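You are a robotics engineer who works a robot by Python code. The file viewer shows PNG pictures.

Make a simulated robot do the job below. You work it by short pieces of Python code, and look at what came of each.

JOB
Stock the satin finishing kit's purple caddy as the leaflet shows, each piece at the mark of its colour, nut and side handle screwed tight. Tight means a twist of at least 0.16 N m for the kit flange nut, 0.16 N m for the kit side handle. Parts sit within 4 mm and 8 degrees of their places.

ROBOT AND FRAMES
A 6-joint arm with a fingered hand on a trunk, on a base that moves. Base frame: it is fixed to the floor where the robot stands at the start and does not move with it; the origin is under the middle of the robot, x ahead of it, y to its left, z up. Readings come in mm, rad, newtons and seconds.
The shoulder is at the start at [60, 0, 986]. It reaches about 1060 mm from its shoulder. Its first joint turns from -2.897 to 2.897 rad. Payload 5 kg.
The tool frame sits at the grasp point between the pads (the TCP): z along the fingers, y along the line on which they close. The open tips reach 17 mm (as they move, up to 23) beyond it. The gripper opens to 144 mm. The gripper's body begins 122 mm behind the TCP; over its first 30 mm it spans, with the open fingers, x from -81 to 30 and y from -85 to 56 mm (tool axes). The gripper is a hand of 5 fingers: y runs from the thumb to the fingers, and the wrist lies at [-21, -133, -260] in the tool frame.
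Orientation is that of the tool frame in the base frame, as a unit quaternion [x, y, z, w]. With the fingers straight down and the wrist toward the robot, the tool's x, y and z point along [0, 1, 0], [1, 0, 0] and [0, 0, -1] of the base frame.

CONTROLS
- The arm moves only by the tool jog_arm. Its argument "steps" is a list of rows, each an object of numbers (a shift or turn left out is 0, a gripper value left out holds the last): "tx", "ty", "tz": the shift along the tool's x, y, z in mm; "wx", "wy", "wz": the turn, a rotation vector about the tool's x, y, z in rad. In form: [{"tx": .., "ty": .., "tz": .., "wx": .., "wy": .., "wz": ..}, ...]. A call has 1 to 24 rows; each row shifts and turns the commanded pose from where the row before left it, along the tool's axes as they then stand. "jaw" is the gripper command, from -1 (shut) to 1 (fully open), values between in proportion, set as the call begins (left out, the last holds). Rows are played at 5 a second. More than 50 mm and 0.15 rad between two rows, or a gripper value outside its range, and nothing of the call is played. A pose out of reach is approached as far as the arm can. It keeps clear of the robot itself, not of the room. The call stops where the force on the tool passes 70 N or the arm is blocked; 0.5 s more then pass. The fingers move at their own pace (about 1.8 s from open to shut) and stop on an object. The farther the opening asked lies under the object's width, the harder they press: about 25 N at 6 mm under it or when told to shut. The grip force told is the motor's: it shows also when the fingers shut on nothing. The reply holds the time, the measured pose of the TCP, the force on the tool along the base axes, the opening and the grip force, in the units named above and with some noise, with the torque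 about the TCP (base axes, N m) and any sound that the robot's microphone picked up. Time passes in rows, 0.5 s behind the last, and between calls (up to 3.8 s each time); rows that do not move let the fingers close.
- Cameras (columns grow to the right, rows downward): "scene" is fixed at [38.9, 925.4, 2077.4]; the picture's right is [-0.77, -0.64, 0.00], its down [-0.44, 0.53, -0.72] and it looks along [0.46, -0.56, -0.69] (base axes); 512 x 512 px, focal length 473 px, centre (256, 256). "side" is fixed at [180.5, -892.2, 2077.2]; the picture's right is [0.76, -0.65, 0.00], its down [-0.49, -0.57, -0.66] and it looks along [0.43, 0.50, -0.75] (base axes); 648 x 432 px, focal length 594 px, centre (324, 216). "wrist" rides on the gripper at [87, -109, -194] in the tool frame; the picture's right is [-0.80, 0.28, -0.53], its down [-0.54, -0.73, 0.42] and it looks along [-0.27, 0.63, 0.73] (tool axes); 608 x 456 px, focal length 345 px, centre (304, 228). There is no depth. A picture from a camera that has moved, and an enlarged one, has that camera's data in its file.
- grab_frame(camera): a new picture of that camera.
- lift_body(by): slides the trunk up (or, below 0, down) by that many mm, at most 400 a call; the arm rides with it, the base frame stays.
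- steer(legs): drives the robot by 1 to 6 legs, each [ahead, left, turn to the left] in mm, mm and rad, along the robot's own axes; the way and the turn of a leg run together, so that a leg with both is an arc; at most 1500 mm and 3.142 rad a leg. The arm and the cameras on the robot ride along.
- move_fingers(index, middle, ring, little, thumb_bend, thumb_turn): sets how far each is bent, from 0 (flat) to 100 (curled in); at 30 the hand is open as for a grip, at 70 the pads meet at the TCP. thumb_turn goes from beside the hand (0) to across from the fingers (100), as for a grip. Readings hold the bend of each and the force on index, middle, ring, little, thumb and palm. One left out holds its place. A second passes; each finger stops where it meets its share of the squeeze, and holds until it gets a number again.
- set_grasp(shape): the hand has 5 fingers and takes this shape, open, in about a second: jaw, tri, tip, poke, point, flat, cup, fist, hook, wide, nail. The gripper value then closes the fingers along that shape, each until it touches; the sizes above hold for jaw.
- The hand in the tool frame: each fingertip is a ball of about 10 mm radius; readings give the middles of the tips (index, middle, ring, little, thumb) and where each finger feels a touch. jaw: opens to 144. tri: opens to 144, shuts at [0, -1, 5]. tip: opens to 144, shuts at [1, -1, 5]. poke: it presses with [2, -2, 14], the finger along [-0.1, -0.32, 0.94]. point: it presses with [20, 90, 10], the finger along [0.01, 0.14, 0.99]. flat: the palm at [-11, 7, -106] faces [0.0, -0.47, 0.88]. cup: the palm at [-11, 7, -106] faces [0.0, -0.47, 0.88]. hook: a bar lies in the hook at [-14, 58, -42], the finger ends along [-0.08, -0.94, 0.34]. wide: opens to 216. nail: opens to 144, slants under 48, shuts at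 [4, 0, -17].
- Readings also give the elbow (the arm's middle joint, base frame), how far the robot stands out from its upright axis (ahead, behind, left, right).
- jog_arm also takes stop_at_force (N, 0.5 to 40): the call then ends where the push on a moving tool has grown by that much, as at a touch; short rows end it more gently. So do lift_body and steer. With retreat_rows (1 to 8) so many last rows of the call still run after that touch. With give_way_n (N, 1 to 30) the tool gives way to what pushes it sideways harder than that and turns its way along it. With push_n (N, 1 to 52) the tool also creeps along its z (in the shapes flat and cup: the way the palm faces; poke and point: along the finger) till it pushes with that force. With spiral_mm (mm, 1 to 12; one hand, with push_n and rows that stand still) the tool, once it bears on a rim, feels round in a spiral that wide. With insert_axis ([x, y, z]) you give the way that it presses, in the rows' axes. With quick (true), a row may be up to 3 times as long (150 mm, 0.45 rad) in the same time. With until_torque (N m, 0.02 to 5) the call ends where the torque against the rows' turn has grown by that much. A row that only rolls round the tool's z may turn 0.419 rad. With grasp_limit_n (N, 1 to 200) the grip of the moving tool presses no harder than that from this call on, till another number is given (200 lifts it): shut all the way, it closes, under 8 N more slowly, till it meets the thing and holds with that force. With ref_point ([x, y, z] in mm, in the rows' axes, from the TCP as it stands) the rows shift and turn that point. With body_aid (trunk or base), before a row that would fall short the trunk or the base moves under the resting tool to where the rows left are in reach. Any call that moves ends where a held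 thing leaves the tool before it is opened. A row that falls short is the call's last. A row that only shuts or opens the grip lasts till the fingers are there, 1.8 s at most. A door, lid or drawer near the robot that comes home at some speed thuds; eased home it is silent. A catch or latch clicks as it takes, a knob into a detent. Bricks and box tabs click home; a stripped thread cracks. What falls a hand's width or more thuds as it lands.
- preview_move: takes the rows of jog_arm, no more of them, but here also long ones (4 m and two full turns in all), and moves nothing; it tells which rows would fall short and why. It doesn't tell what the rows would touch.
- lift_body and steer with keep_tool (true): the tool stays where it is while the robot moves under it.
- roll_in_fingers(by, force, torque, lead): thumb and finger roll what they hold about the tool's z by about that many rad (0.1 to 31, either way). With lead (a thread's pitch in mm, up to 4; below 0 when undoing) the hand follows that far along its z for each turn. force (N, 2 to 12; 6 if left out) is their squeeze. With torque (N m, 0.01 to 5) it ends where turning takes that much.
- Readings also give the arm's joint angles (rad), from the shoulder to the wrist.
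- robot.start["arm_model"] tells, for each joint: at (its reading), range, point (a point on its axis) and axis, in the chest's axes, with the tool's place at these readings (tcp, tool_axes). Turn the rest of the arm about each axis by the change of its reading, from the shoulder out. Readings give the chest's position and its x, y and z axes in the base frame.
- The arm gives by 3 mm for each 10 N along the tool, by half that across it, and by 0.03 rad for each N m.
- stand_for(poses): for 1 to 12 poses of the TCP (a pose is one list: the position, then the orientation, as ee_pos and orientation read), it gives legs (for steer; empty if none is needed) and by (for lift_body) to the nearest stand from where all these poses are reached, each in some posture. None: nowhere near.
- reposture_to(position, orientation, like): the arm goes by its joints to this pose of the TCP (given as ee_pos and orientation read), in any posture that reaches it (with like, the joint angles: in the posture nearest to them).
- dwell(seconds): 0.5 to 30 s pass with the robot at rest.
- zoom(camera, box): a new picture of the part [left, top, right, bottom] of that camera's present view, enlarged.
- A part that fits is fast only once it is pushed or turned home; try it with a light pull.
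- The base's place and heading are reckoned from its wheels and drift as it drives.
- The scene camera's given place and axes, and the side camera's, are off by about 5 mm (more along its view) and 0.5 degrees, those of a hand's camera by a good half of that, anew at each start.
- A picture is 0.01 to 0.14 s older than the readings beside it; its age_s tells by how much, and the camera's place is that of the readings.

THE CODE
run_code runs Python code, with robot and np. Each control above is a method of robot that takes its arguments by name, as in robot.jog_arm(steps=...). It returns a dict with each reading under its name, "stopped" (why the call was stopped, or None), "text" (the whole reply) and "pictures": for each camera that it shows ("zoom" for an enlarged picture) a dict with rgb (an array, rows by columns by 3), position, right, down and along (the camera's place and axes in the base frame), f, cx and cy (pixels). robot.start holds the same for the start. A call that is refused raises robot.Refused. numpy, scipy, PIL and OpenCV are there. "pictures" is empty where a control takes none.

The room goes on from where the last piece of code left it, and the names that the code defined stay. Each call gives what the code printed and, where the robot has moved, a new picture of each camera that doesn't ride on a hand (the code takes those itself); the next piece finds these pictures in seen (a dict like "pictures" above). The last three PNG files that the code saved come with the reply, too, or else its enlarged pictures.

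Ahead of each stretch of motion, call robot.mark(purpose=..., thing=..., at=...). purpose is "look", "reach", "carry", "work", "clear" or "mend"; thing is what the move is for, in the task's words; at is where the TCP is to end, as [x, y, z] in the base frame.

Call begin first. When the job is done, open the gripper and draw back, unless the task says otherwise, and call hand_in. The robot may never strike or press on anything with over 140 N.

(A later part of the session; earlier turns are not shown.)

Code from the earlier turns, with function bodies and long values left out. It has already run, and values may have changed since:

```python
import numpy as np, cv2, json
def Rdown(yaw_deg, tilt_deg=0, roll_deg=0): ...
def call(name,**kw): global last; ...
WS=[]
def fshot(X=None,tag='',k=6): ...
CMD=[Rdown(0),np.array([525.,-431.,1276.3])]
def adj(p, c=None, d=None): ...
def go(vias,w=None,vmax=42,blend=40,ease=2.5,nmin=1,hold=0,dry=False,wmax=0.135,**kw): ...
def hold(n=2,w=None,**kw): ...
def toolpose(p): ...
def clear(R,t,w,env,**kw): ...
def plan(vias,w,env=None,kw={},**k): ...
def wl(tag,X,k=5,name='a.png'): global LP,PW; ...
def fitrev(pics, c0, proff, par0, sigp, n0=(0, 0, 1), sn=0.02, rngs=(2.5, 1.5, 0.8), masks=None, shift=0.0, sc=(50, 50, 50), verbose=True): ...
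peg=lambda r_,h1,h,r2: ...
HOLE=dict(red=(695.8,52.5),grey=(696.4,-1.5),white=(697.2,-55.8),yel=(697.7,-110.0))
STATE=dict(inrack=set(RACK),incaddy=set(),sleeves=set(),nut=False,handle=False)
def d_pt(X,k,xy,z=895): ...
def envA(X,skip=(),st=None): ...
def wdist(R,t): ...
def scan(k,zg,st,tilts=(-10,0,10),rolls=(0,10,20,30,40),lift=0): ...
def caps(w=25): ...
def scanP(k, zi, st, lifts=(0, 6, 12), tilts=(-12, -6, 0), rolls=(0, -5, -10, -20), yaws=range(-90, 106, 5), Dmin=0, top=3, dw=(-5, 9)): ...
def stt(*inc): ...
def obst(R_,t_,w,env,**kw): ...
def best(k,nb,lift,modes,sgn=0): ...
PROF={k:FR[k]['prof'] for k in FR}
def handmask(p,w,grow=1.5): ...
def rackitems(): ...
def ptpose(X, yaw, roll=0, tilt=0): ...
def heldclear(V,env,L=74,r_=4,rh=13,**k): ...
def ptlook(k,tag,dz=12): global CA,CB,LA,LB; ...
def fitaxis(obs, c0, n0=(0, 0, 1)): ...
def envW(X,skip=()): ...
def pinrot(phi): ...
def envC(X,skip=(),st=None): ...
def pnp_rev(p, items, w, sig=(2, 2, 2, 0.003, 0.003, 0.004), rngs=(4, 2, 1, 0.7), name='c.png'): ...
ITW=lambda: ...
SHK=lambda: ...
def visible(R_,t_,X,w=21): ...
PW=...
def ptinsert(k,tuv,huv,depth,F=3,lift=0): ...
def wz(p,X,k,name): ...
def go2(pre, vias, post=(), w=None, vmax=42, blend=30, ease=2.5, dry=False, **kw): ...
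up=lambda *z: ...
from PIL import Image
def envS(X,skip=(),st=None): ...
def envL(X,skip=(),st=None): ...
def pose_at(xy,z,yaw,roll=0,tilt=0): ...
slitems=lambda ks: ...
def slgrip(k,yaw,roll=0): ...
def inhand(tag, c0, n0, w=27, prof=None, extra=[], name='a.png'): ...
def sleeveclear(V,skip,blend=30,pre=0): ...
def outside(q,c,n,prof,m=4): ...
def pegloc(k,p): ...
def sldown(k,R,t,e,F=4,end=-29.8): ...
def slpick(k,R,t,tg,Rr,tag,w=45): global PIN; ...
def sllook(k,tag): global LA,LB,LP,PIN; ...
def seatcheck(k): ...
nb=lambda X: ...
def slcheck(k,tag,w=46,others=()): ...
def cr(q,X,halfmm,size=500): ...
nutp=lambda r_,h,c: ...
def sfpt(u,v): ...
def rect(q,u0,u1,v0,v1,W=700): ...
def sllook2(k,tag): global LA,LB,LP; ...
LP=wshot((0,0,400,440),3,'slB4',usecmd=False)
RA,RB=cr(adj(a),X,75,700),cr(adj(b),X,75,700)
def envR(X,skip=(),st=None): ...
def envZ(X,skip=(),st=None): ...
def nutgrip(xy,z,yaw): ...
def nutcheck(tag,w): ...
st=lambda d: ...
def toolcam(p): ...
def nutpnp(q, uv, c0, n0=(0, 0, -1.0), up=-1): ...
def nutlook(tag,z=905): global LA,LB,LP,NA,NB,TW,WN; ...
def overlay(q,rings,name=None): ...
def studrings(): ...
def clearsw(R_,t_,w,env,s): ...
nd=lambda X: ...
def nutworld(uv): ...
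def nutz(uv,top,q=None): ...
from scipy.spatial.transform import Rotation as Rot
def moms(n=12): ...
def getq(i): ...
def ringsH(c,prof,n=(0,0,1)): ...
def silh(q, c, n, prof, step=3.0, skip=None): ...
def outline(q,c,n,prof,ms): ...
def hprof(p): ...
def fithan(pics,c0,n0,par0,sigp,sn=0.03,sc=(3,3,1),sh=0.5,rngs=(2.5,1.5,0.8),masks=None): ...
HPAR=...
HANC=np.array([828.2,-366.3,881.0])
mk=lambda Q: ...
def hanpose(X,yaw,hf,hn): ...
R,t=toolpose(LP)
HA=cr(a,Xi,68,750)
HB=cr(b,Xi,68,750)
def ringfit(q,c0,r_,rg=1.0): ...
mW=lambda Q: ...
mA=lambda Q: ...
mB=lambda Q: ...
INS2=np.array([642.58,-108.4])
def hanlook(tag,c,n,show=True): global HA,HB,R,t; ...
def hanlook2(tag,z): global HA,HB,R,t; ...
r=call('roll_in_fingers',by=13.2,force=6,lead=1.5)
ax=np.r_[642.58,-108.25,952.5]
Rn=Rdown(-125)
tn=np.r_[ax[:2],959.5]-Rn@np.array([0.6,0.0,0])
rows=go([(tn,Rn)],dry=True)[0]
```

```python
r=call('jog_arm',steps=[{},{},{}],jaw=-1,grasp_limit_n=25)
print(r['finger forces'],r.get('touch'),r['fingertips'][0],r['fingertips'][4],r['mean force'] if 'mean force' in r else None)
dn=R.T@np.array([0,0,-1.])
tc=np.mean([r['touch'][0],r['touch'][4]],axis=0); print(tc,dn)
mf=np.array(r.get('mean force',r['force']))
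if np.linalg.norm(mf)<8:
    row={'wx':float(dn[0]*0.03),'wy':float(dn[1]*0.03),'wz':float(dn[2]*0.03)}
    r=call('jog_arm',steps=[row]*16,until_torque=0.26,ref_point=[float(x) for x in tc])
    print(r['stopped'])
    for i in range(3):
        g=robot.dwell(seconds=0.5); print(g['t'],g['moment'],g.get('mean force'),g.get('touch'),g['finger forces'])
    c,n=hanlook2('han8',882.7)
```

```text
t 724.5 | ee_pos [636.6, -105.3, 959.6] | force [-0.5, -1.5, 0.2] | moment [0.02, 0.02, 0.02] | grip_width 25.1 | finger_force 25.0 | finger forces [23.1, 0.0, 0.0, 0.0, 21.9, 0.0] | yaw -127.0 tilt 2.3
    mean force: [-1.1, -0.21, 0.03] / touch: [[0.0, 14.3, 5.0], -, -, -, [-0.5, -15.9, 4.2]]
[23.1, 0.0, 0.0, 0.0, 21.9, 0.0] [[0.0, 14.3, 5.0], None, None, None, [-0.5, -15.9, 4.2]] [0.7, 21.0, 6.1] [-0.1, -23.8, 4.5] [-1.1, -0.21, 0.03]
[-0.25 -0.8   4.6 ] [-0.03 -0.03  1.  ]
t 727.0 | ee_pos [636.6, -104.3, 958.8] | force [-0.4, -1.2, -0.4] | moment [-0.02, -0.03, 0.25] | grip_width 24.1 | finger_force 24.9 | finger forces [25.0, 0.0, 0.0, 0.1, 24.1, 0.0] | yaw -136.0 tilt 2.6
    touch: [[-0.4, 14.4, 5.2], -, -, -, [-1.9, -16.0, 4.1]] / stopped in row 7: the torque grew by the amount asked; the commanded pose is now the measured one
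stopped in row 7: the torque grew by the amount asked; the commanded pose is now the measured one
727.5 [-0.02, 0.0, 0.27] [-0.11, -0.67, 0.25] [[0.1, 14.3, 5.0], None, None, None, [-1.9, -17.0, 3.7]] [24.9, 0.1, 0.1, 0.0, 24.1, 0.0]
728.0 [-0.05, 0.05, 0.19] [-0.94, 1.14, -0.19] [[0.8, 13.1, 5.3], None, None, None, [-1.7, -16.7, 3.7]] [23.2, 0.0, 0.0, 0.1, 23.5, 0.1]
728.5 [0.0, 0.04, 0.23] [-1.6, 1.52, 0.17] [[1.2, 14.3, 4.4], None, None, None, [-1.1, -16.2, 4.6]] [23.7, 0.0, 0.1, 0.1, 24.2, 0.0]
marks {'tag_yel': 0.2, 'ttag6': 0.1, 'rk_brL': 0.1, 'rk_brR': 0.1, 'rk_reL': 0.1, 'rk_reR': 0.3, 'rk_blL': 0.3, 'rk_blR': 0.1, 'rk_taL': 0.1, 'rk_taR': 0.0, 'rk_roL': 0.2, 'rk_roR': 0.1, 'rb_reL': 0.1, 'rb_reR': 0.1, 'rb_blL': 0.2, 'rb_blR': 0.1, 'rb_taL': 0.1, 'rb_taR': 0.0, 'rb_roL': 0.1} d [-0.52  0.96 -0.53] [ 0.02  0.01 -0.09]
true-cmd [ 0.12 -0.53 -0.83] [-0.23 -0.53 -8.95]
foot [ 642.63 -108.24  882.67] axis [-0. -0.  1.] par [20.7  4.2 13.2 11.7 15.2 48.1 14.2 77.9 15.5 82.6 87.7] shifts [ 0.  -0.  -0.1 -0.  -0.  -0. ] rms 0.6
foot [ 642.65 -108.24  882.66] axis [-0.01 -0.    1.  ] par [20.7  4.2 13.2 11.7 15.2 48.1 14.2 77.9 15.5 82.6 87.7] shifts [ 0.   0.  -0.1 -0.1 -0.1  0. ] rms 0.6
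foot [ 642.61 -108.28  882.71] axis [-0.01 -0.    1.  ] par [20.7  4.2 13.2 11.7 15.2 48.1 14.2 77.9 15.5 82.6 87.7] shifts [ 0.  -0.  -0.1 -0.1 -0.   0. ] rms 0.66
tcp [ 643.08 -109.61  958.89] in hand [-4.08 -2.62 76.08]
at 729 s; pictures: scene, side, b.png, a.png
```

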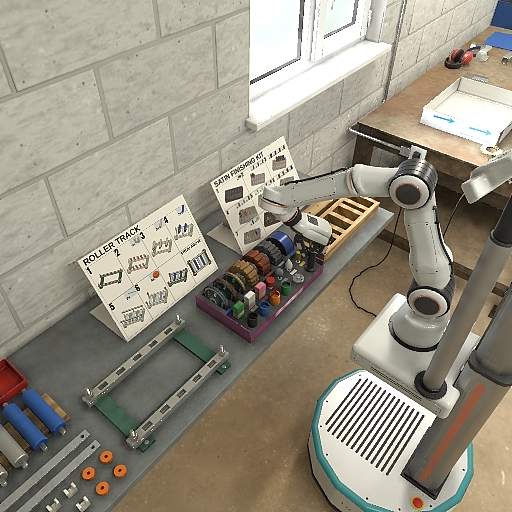

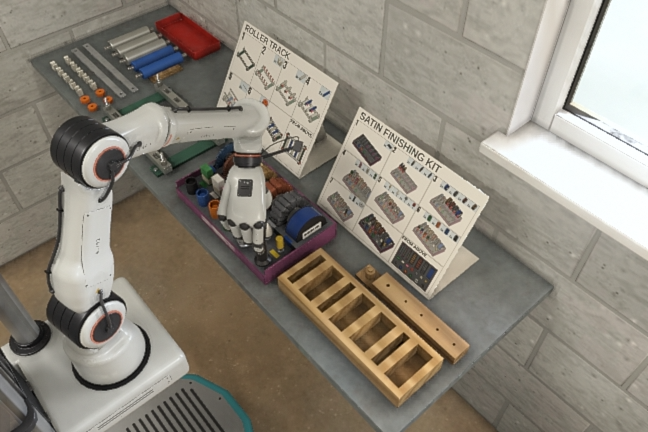

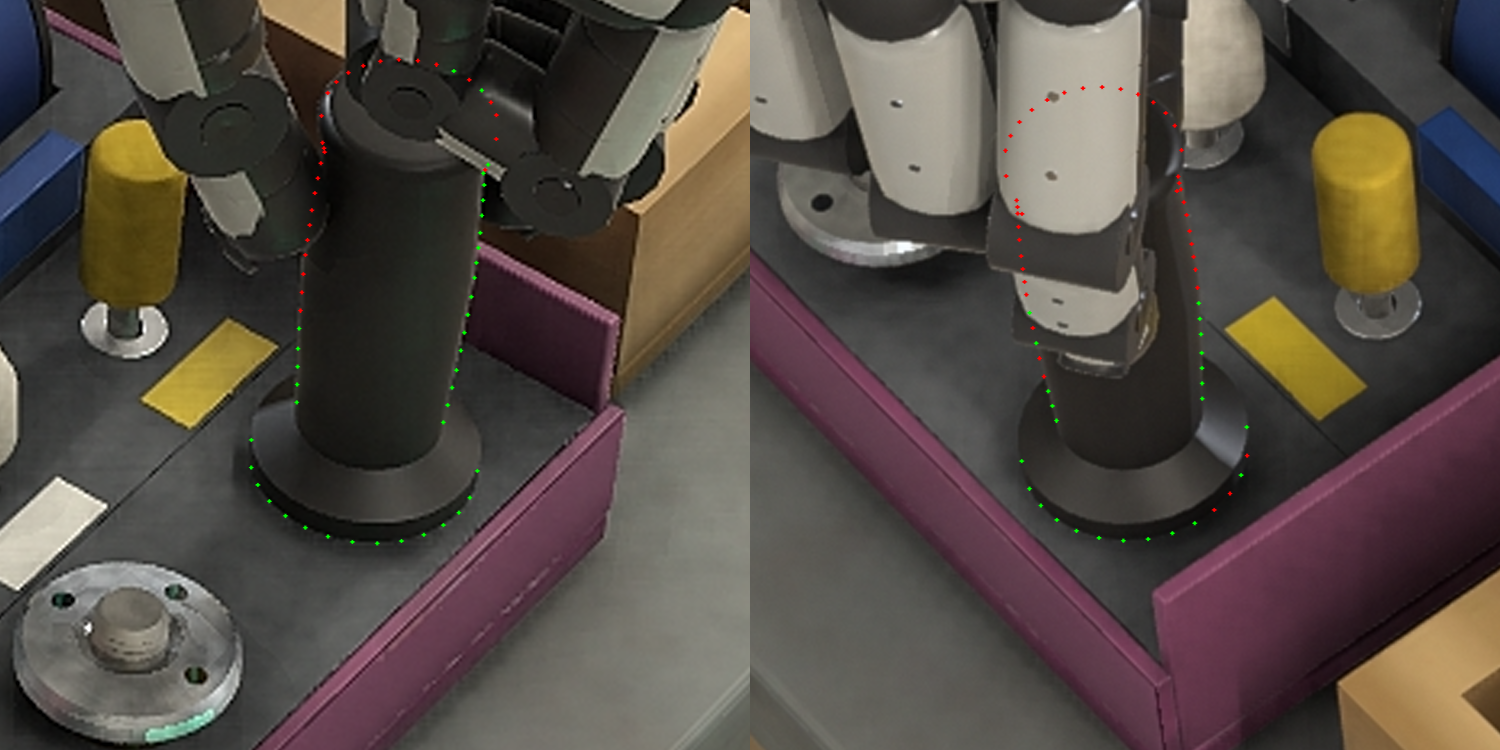

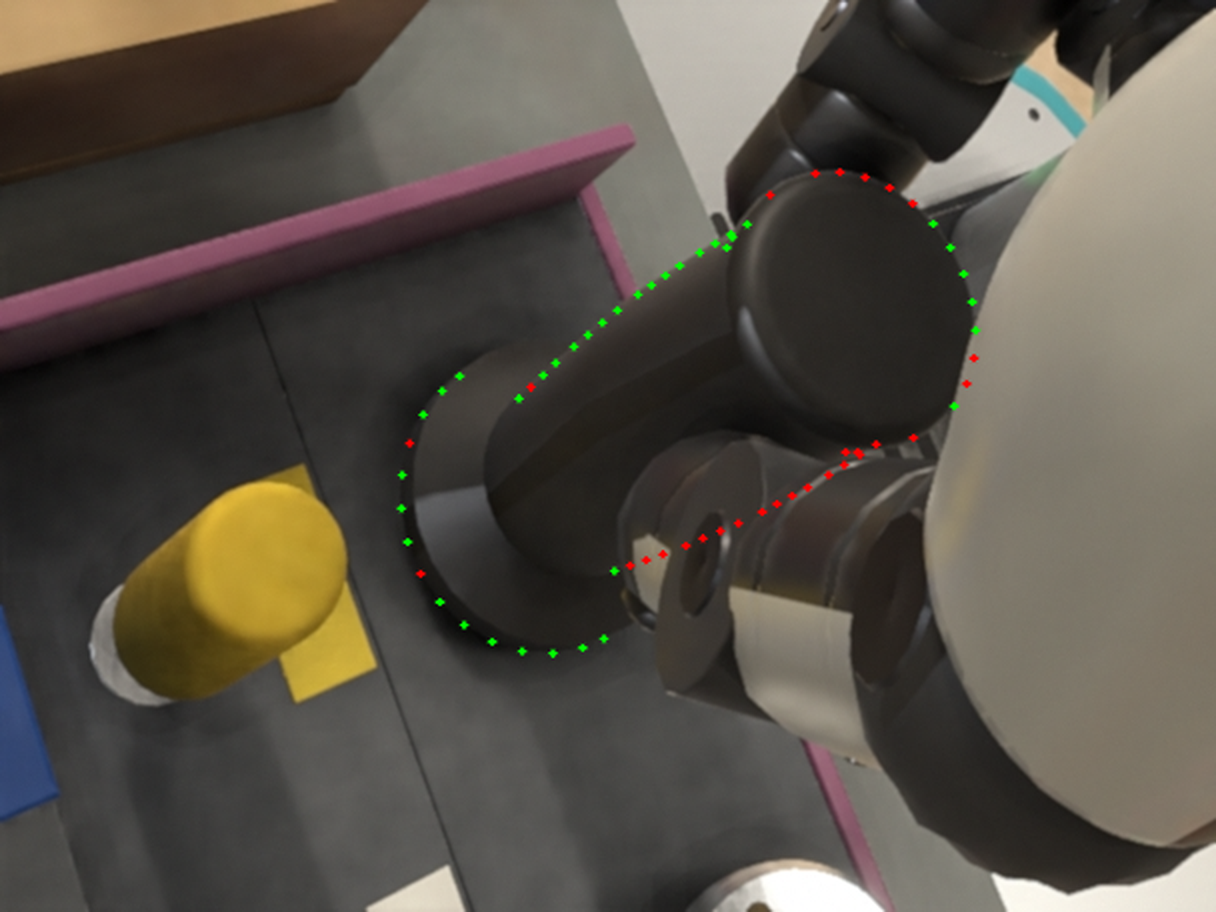

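```python
XH2=np.r_[HANC[:2],905.]
pa,pb=cr(RA,XH2,68,750),cr(RB,XH2,68,750)
for z0 in (880.5,882.5):
    c_,n_,_,ims=fithan([pa,pb,cr(WS[117],XH2,68,750),cr(WS[88],XH2,68,750)],np.r_[HANC[:2],z0],np.array([0,0,1.]),list(HPAR),[0.05]*11,sn=0.02,sc=(1,1,3),sh=0.2,rngs=(1.2,0.9,0.6))
Image.fromarray(np.hstack(ims[:2])).save('a.png')
Xh=np.r_[HANC[:2],881.]
a,b=fshot(Xh,k=6); a=adj(a); b=adj(b); qa,qb=cr(a,Xh,20,500),cr(b,Xh,20,500)
Image.fromarray(np.hstack([qa['rgb'],qb['rgb']])).save('b.png')
for z in (880,881,882): print(z,ringfit(qa,np.r_[HANC[:2],z],4.65),ringfit(qb,np.r_[HANC[:2],z],4.65))
Xi=np.r_[INS2,884.]
a,b=fshot(Xi,k=6); a=adj(a); b=adj(b)
im=np.hstack([cr(q,Xi,30,700)['rgb'] for q in (a,b)]).astype(float)
Image.fromarray(np.clip((im/255)**0.7*330,0,255).astype(np.uint8)).save('c.png')
```

```text
foot [ 828.58 -366.09  881.15] axis [-0.  0.  1.] par [20.7  4.2 13.2 11.7 15.2 48.1 14.2 77.9 15.3 82.6 87.7] shifts [ 0.3 -0.9 -0.2 -0.7 -1.4 -0.1 -0.6 -0. ] rms 0.92
foot [ 828.43 -366.24  882.35] axis [0. 0. 1.] par [20.7  4.2 13.3 11.7 15.2 48.1 14.1 77.9 15.5 82.6 87.7] shifts [ 0.1 -0.1 -0.2 -0.2 -0.2 -1.2 -0.8  0. ] rms 0.76
880 (array([ 828.85, -366.71,    4.66]), np.int64(48)) (array([ 828.75, -365.56,    4.61]), np.int64(48))
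881 (array([ 828.16, -365.62,    4.63]), np.int64(48)) (array([ 828.17, -366.03,    4.63]), np.int64(48))
882 (array([ 827.45, -364.65,    4.59]), np.int64(48)) (array([ 827.64, -366.47,    4.63]), np.int64(48))
at 729 s; pictures: a.png, b.png, c.png
```

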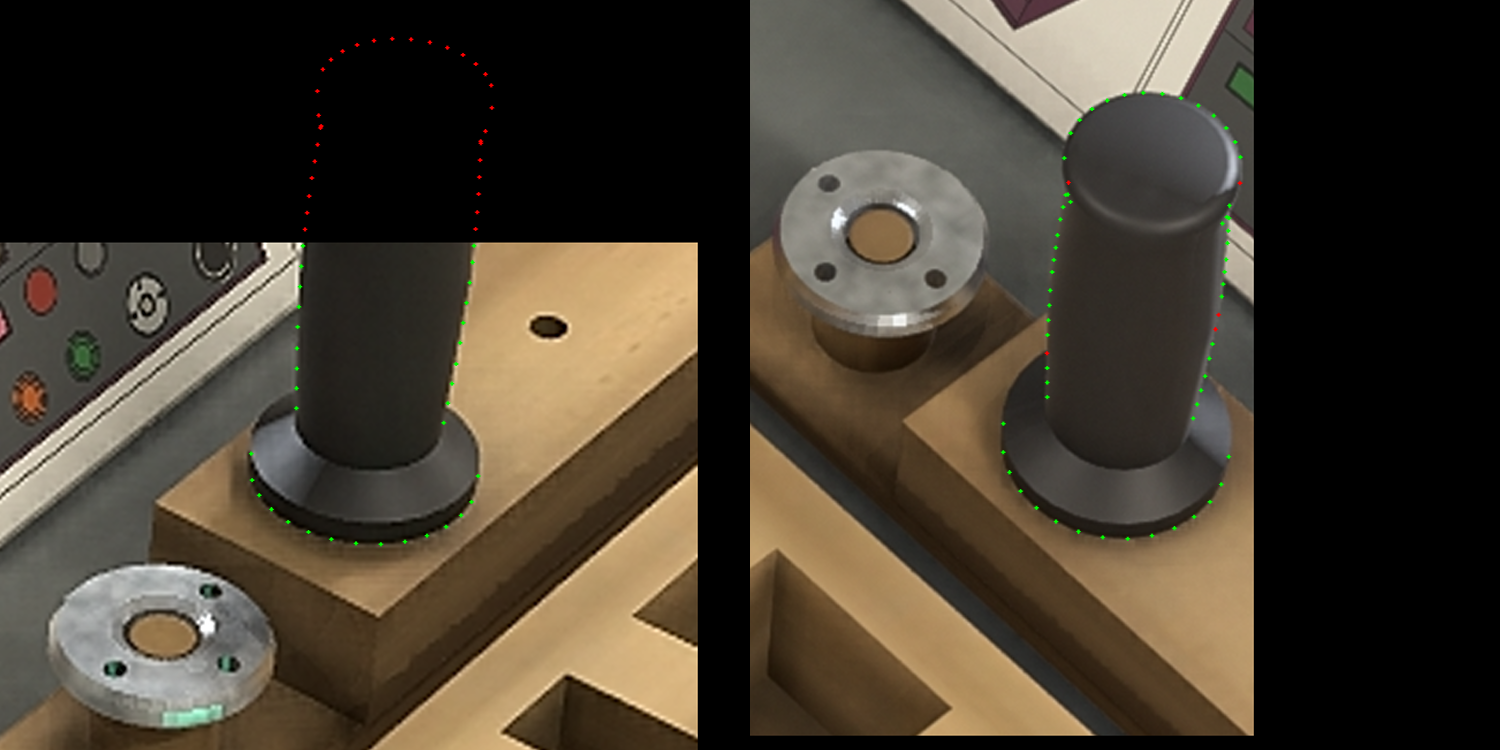

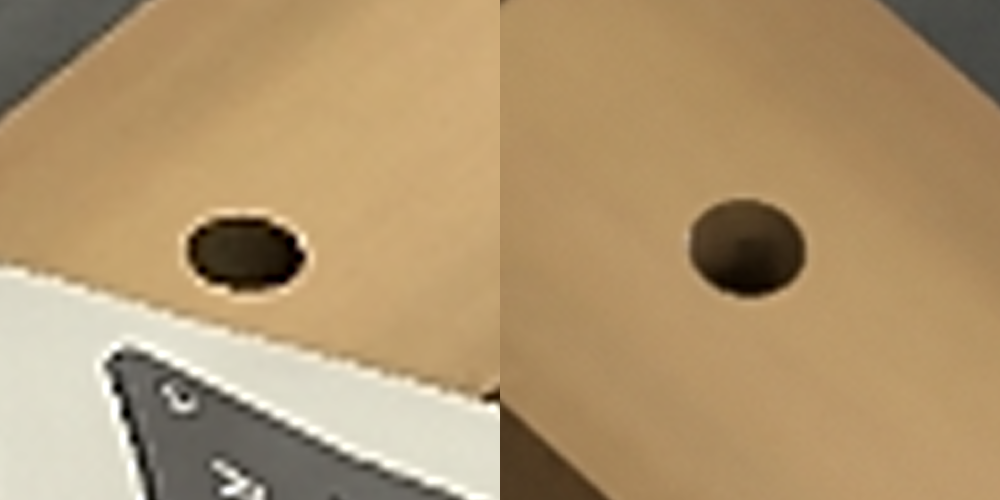

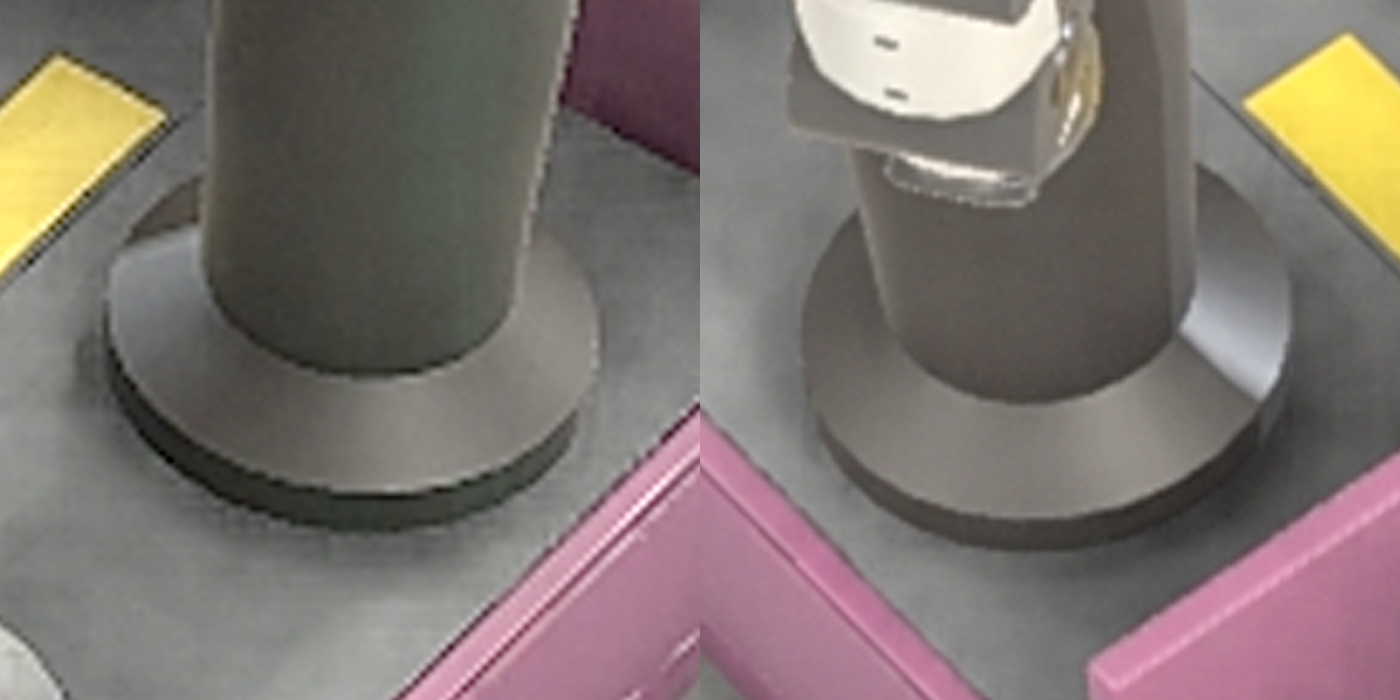

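```python
STATE['handle']=True
CMD[0],CMD[1]=R.copy(),t.copy()
te=np.array([505,-70,1085.]); Re=Rdown(-115)
V=[(t+[0,0,62],R),(te,Re)]
print(plan(V,52,envZ,blend=25)); print(plan(V,100,envZ,blend=25))
print(robot.preview_move(steps=go(V,dry=True,blend=25)[0])['text'][:80])
robot.mark(purpose='clear',thing='kit side handle',at=[505,-70,1085])
r=hold(3,w=52)
print(r['finger forces'],r.get('touch'),r['grip_width'])
```

```text
clear [25, 33, 52, 83, 110, 137, 160, 179, 188] min 25.1 pt_white th0
25.06717565623983
clear [8, 18, 43, 75, 101, 132, 151, 168, 176] min 7.7 pt_white th0
7.749085111475791
8 rows; every row is in reach
fingertips at the last pose, as now bent (base frame): [[490.0, -85.0, 1078.0], [488.0, -56.0, 1168.0], [467.0, -45.0, 1177.0], [453.0, -36.0, 1184.0], [505.0, -43.0, 1080.0]]
every row is in reach
fingertips at the last pose, as now bent (base frame): [[4
t 730.3 | ee_pos [636.6, -104.2, 958.0] | force [-0.1, 0.2, -0.3] | moment [0.04, 0.01, 0.0] | grip_width 51.8 | finger_force 0.0 | finger forces [0.0, 0.0, 0.0, 0.1, 0.0, 0.1] | yaw -136.3 tilt 2.7
    mean force: [-0.52, 0.71, -0.39]
[0.0, 0.0, 0.0, 0.1, 0.0, 0.1] None 51.8
at 730 s; pictures: scene, side
```

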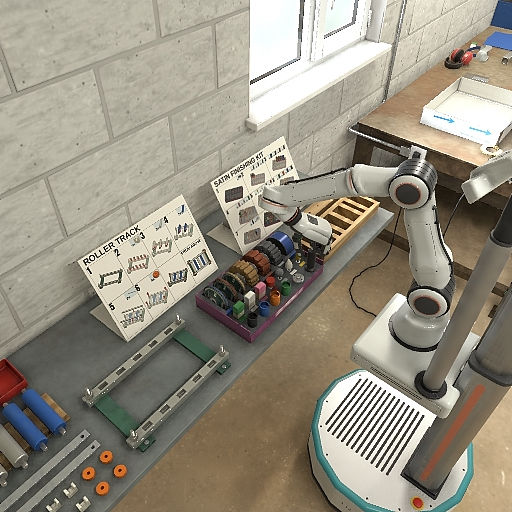

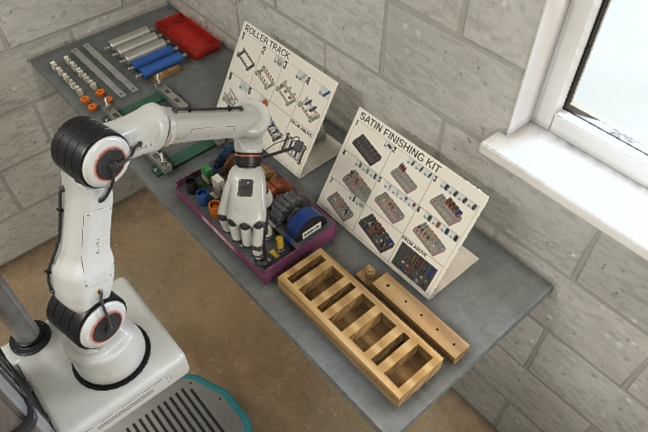

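```python
m=plan(V,144,envZ,blend=25)
ok=clear(R,t+[0,0,25],144,envZ); print(ok)
r=go(V,w=144 if ok[0]>10 else 100,blend=25)
print(r['grip_width'],r['stopped'])
Xc=np.array([715,50,900.])
def full(cam,box,k=6):
    return robot.zoom(camera=cam,box=box)['pictures']['zoom']
pa=full('scene',[190,225,330,365]); pb=full('side',[165,140,345,260+30])
Image.fromarray(pa['rgb']).resize((1200,1200),Image.LANCZOS).save('a.png')
Image.fromarray(pb['rgb']).resize((1400,int(1400*pb['rgb'].shape[0]/pb['rgb'].shape[1])),Image.LANCZOS).save('b.png')
```

```text
clear [7, 17, 42, 73, 97, 123, 141, 159, 168] min 7.0 pt_white th0
(np.float64(30.927290998053174), 'pt_white', 3)
t 732.9 | ee_pos [496.7, -64.9, 1083.3] | force [0.0, 0.0, -0.1] | moment [0.01, 0.01, 0.0] | grip_width 137.9 | finger_force 0.2 | finger forces [0.0, 0.0, 0.0, 0.0, 0.0, 0.1] | yaw -115.4 tilt 0.3
    meas-cmd [-1.47 -1.58 -1.7 ] [-0.08 -0.34 -0.42]
137.9 None
at 733 s; pictures: scene, side, a.png, b.png
```

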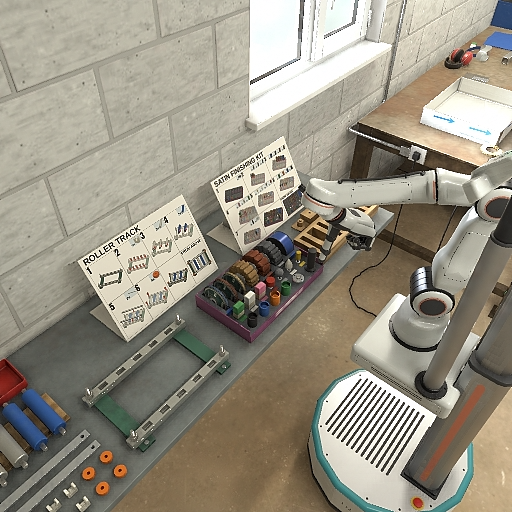

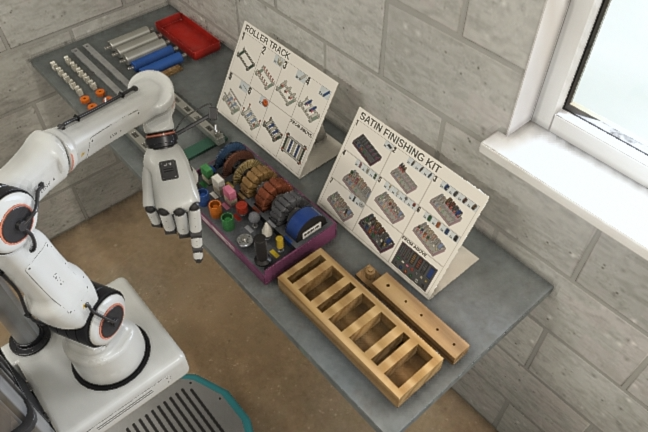

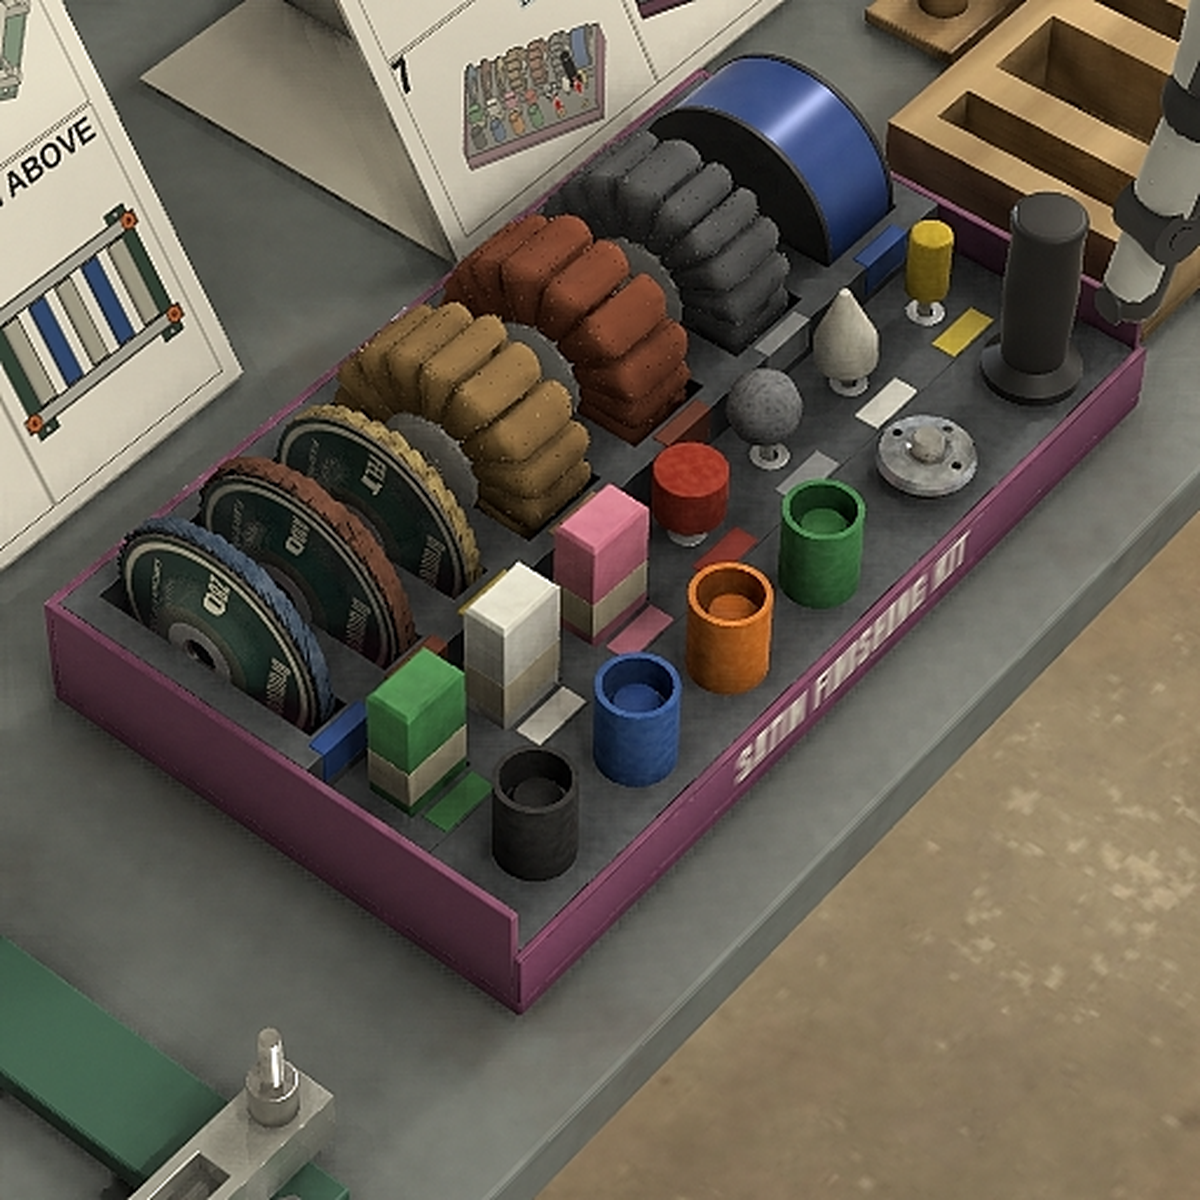

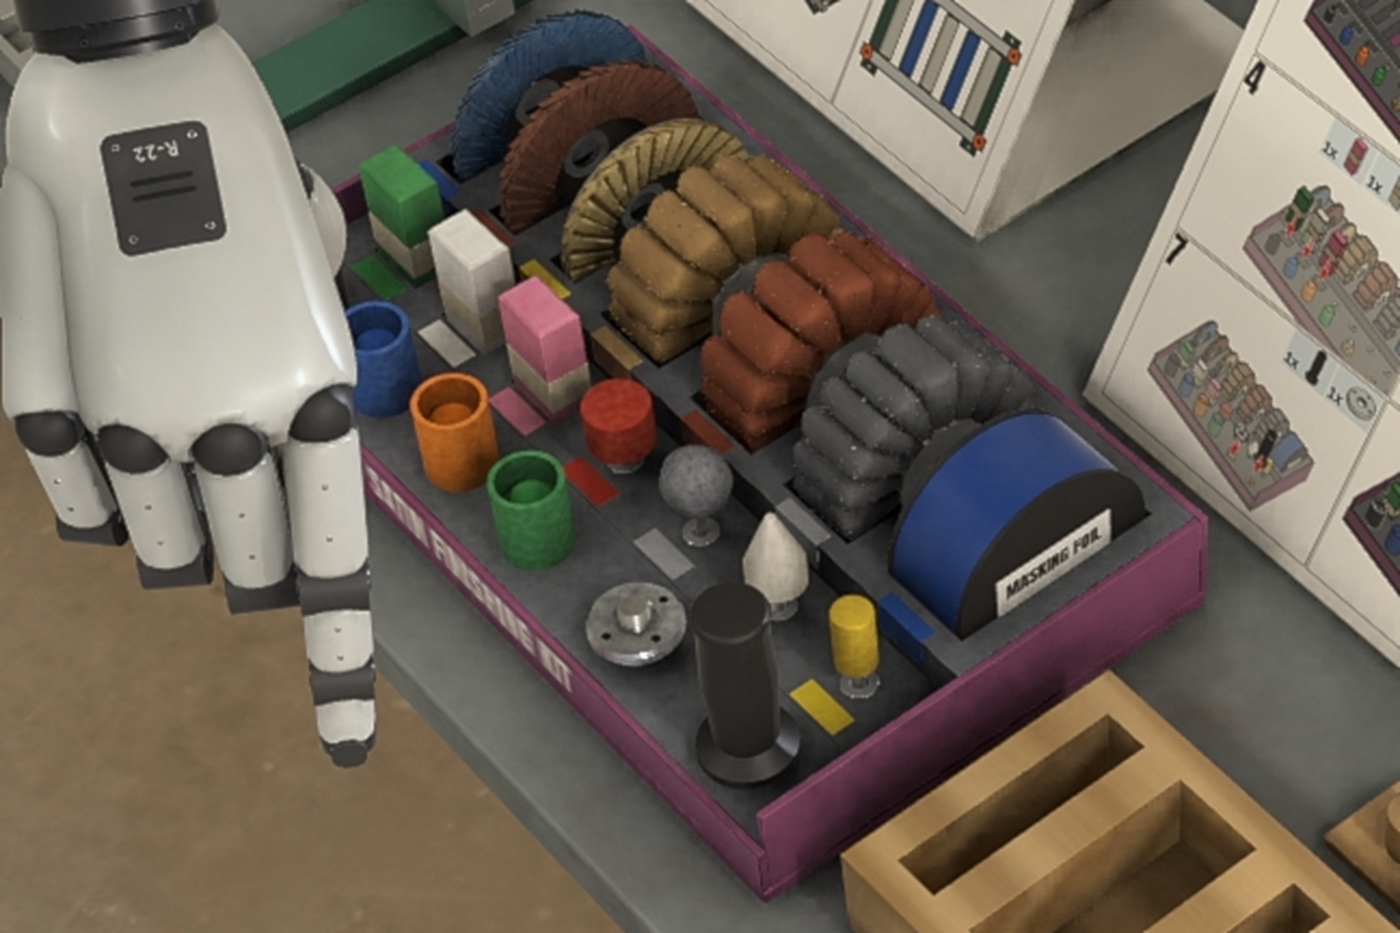

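```python
allims=[]
for k in ('red','grey','white','yel'):
    X=np.r_[HOLE[k],910.]
    a,b=fshot(X,k=6); a=adj(a); b=adj(b); qa,qb=cr(a,X,32,450),cr(b,X,32,450)
    print(k,end=' ')
    out=fitrev([qa,qb],np.r_[HOLE[k],894.5],lambda k=k: PROF[k],[],[],sn=0.08,rngs=(2.0,1.2,0.7))
    allims.append(np.vstack([qa['rgb'],qb['rgb']]))
    globals()['fin_'+k]=(out,qa,qb)
Image.fromarray(np.hstack(allims)).save('a.png')
print(type(out),[type(o) for o in out] if isinstance(out,tuple) else '')
```

```text
red c [695.17  52.27 894.76] n [-0.  0.  1.] par [] shifts  pts [60, 60] med 0.05449597411668499
grey c [697.82   0.02 895.03] n [0.06 0.05 1.  ] par [] shifts  pts [56, 58] med 0.07356666662158225
white c [698.49 -54.34 895.23] n [0.03 0.05 1.  ] par [] shifts  pts [55, 50] med 0.1073335263520907
yel c [ 697.68 -109.04  894.93] n [0. 0. 1.] par [] shifts  pts [60, 60] med 0.08582247491209928
<class 'dict'>
at 733 s; pictures: a.png
```

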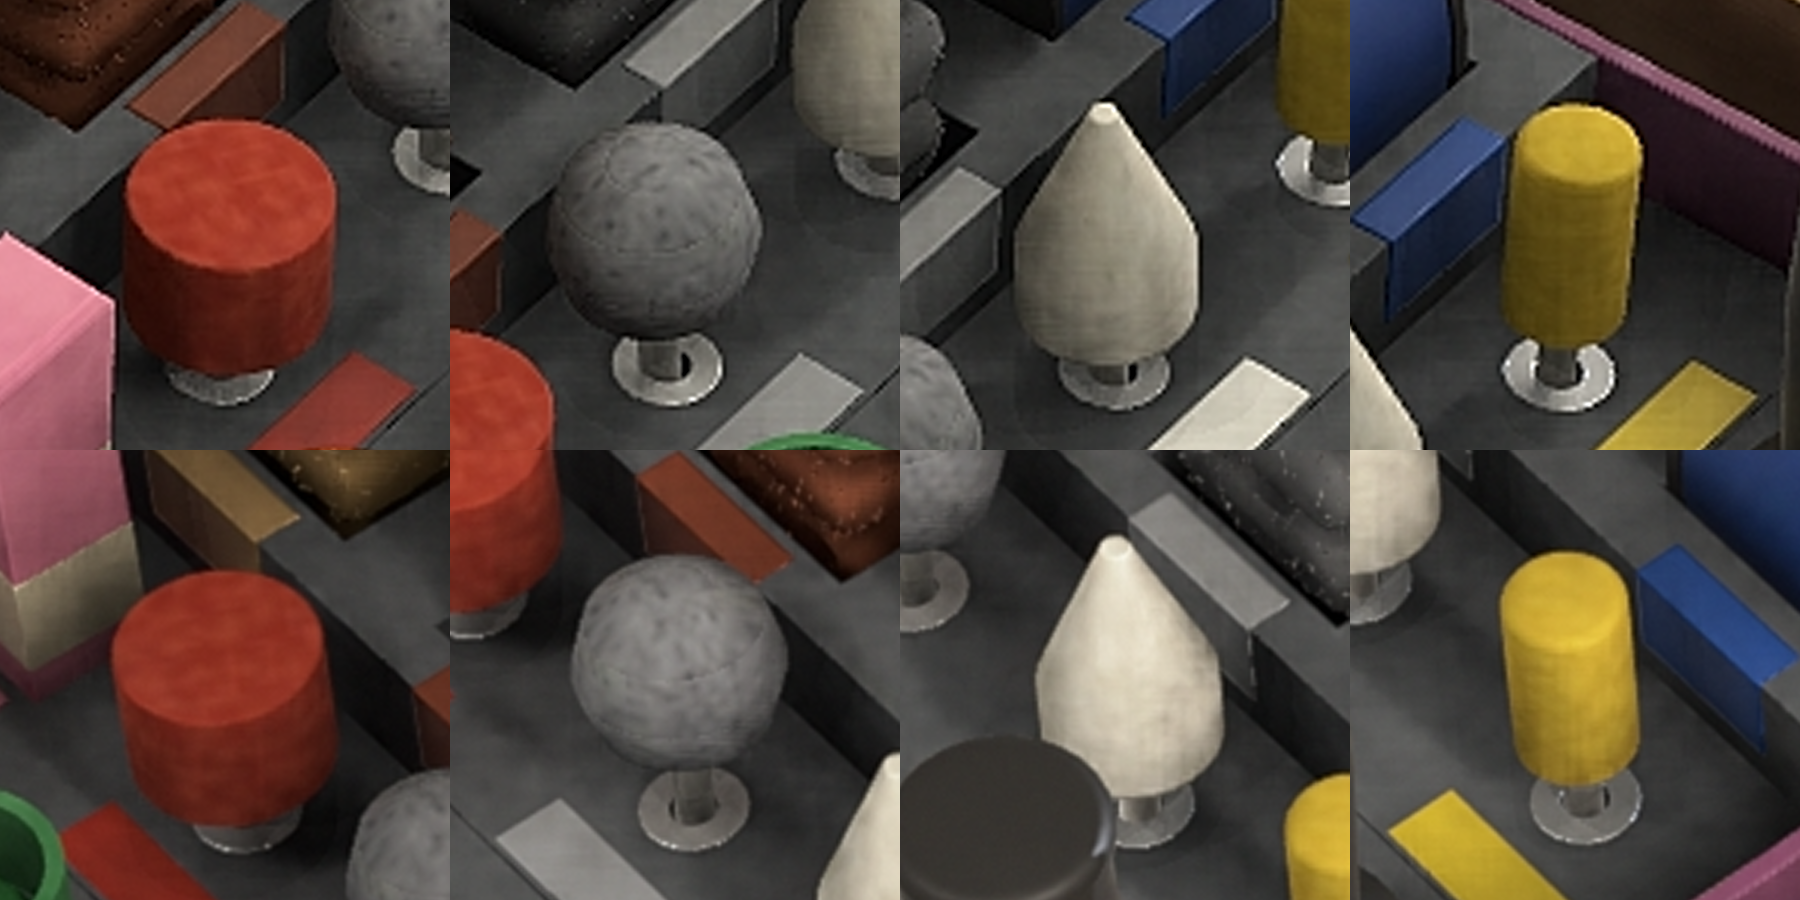

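```python
for k in ('red','grey','white','yel'):
    out,qa,qb=globals()['fin_'+k]
    wa,wb=ringfit(qa,np.r_[HOLE[k],881.3],7.8,0.8),ringfit(qb,np.r_[HOLE[k],881.3],7.8,0.8)
    c_=np.array(out['c']); n_=np.array(out['n']); w_=(wa[0][:2]+wb[0][:2])/2
    Hh=max(p[1] for p in PROF[k])
    print(k,'washer',np.round(wa[0],2),wa[1],np.round(wb[0],2),wb[1],'lean %.1f'%np.degrees(np.arccos(n_[2])),'head h %.1f'%Hh)
    for nm,h in (('at deck',-13.5),('head bottom',0),('part middle',(Hh-40)/2),('head middle',Hh/2),('top',Hh)):
        o=(c_+h*n_)[:2]-w_; print('   ',nm,np.round(o,2),round(float(np.linalg.norm(o)),2))
```

```text
red washer [695.43  52.67   7.93] 25 [695.48  52.13   8.09] 24 lean 0.2 head h 21.7
    at deck [-0.27 -0.16] 0.31
    head bottom [-0.28 -0.13] 0.31
    part middle [-0.27 -0.15] 0.31
    head middle [-0.3 -0.1] 0.31
    top [-0.31 -0.08] 0.32
grey washer [696.15  -1.47   7.97] 46 [696.13  -1.92   8.03] 45 lean 4.3 head h 27.8
    at deck [0.93 1.02] 1.38
    head bottom [1.68 1.72] 2.4
    part middle [1.34 1.4 ] 1.94
    head middle [2.45 2.43] 3.45
    top [3.22 3.15] 4.51
white washer [696.79 -55.44   8.  ] 31 [696.79 -56.26   7.87] 25 lean 3.0 head h 37.8
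    at deck [1.36 0.9 ] 1.63
    head bottom [1.7  1.51] 2.28
    part middle [1.67 1.46] 2.22
    head middle [2.18 2.37] 3.22
    top [2.66 3.23] 4.19
yel washer [ 697.39 -109.39    7.94] 40 [ 697.45 -110.03    8.02] 39 lean 0.2 head h 31.6
    at deck [0.24 0.64] 0.68
    head bottom [0.26 0.67] 0.72
    part middle [0.25 0.66] 0.71
    head middle [0.29 0.71] 0.76
    top [0.32 0.74] 0.81
at 733 s; pictures: none, as the robot has not moved
```

```python
Xd=np.array([790,180,915.])
a,b=fshot(Xd,k=6); a=adj(a); b=adj(b); DA,DB=cr(a,Xd,100,950),cr(b,Xd,100,950)
Image.fromarray(np.hstack([DA['rgb'],DB['rgb']])).save('a.png')
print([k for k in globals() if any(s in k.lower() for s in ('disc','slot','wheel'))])
for k in ('black','blue','orange','green'):
    try: seatcheck(k)
    except Exception as e: print(k,e)
Image.fromarray(np.hstack([DA['rgb'],DB['rgb']])).save('a.png')
```

```text
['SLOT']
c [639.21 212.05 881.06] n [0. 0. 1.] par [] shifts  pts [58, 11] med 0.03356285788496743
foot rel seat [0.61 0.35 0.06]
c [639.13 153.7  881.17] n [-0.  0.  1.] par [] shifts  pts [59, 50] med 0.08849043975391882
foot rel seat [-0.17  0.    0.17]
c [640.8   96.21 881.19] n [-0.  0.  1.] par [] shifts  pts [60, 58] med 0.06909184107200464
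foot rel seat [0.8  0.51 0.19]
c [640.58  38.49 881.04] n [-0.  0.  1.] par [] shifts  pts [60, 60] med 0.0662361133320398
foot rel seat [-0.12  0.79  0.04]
at 733 s; pictures: b.png, a.png
```

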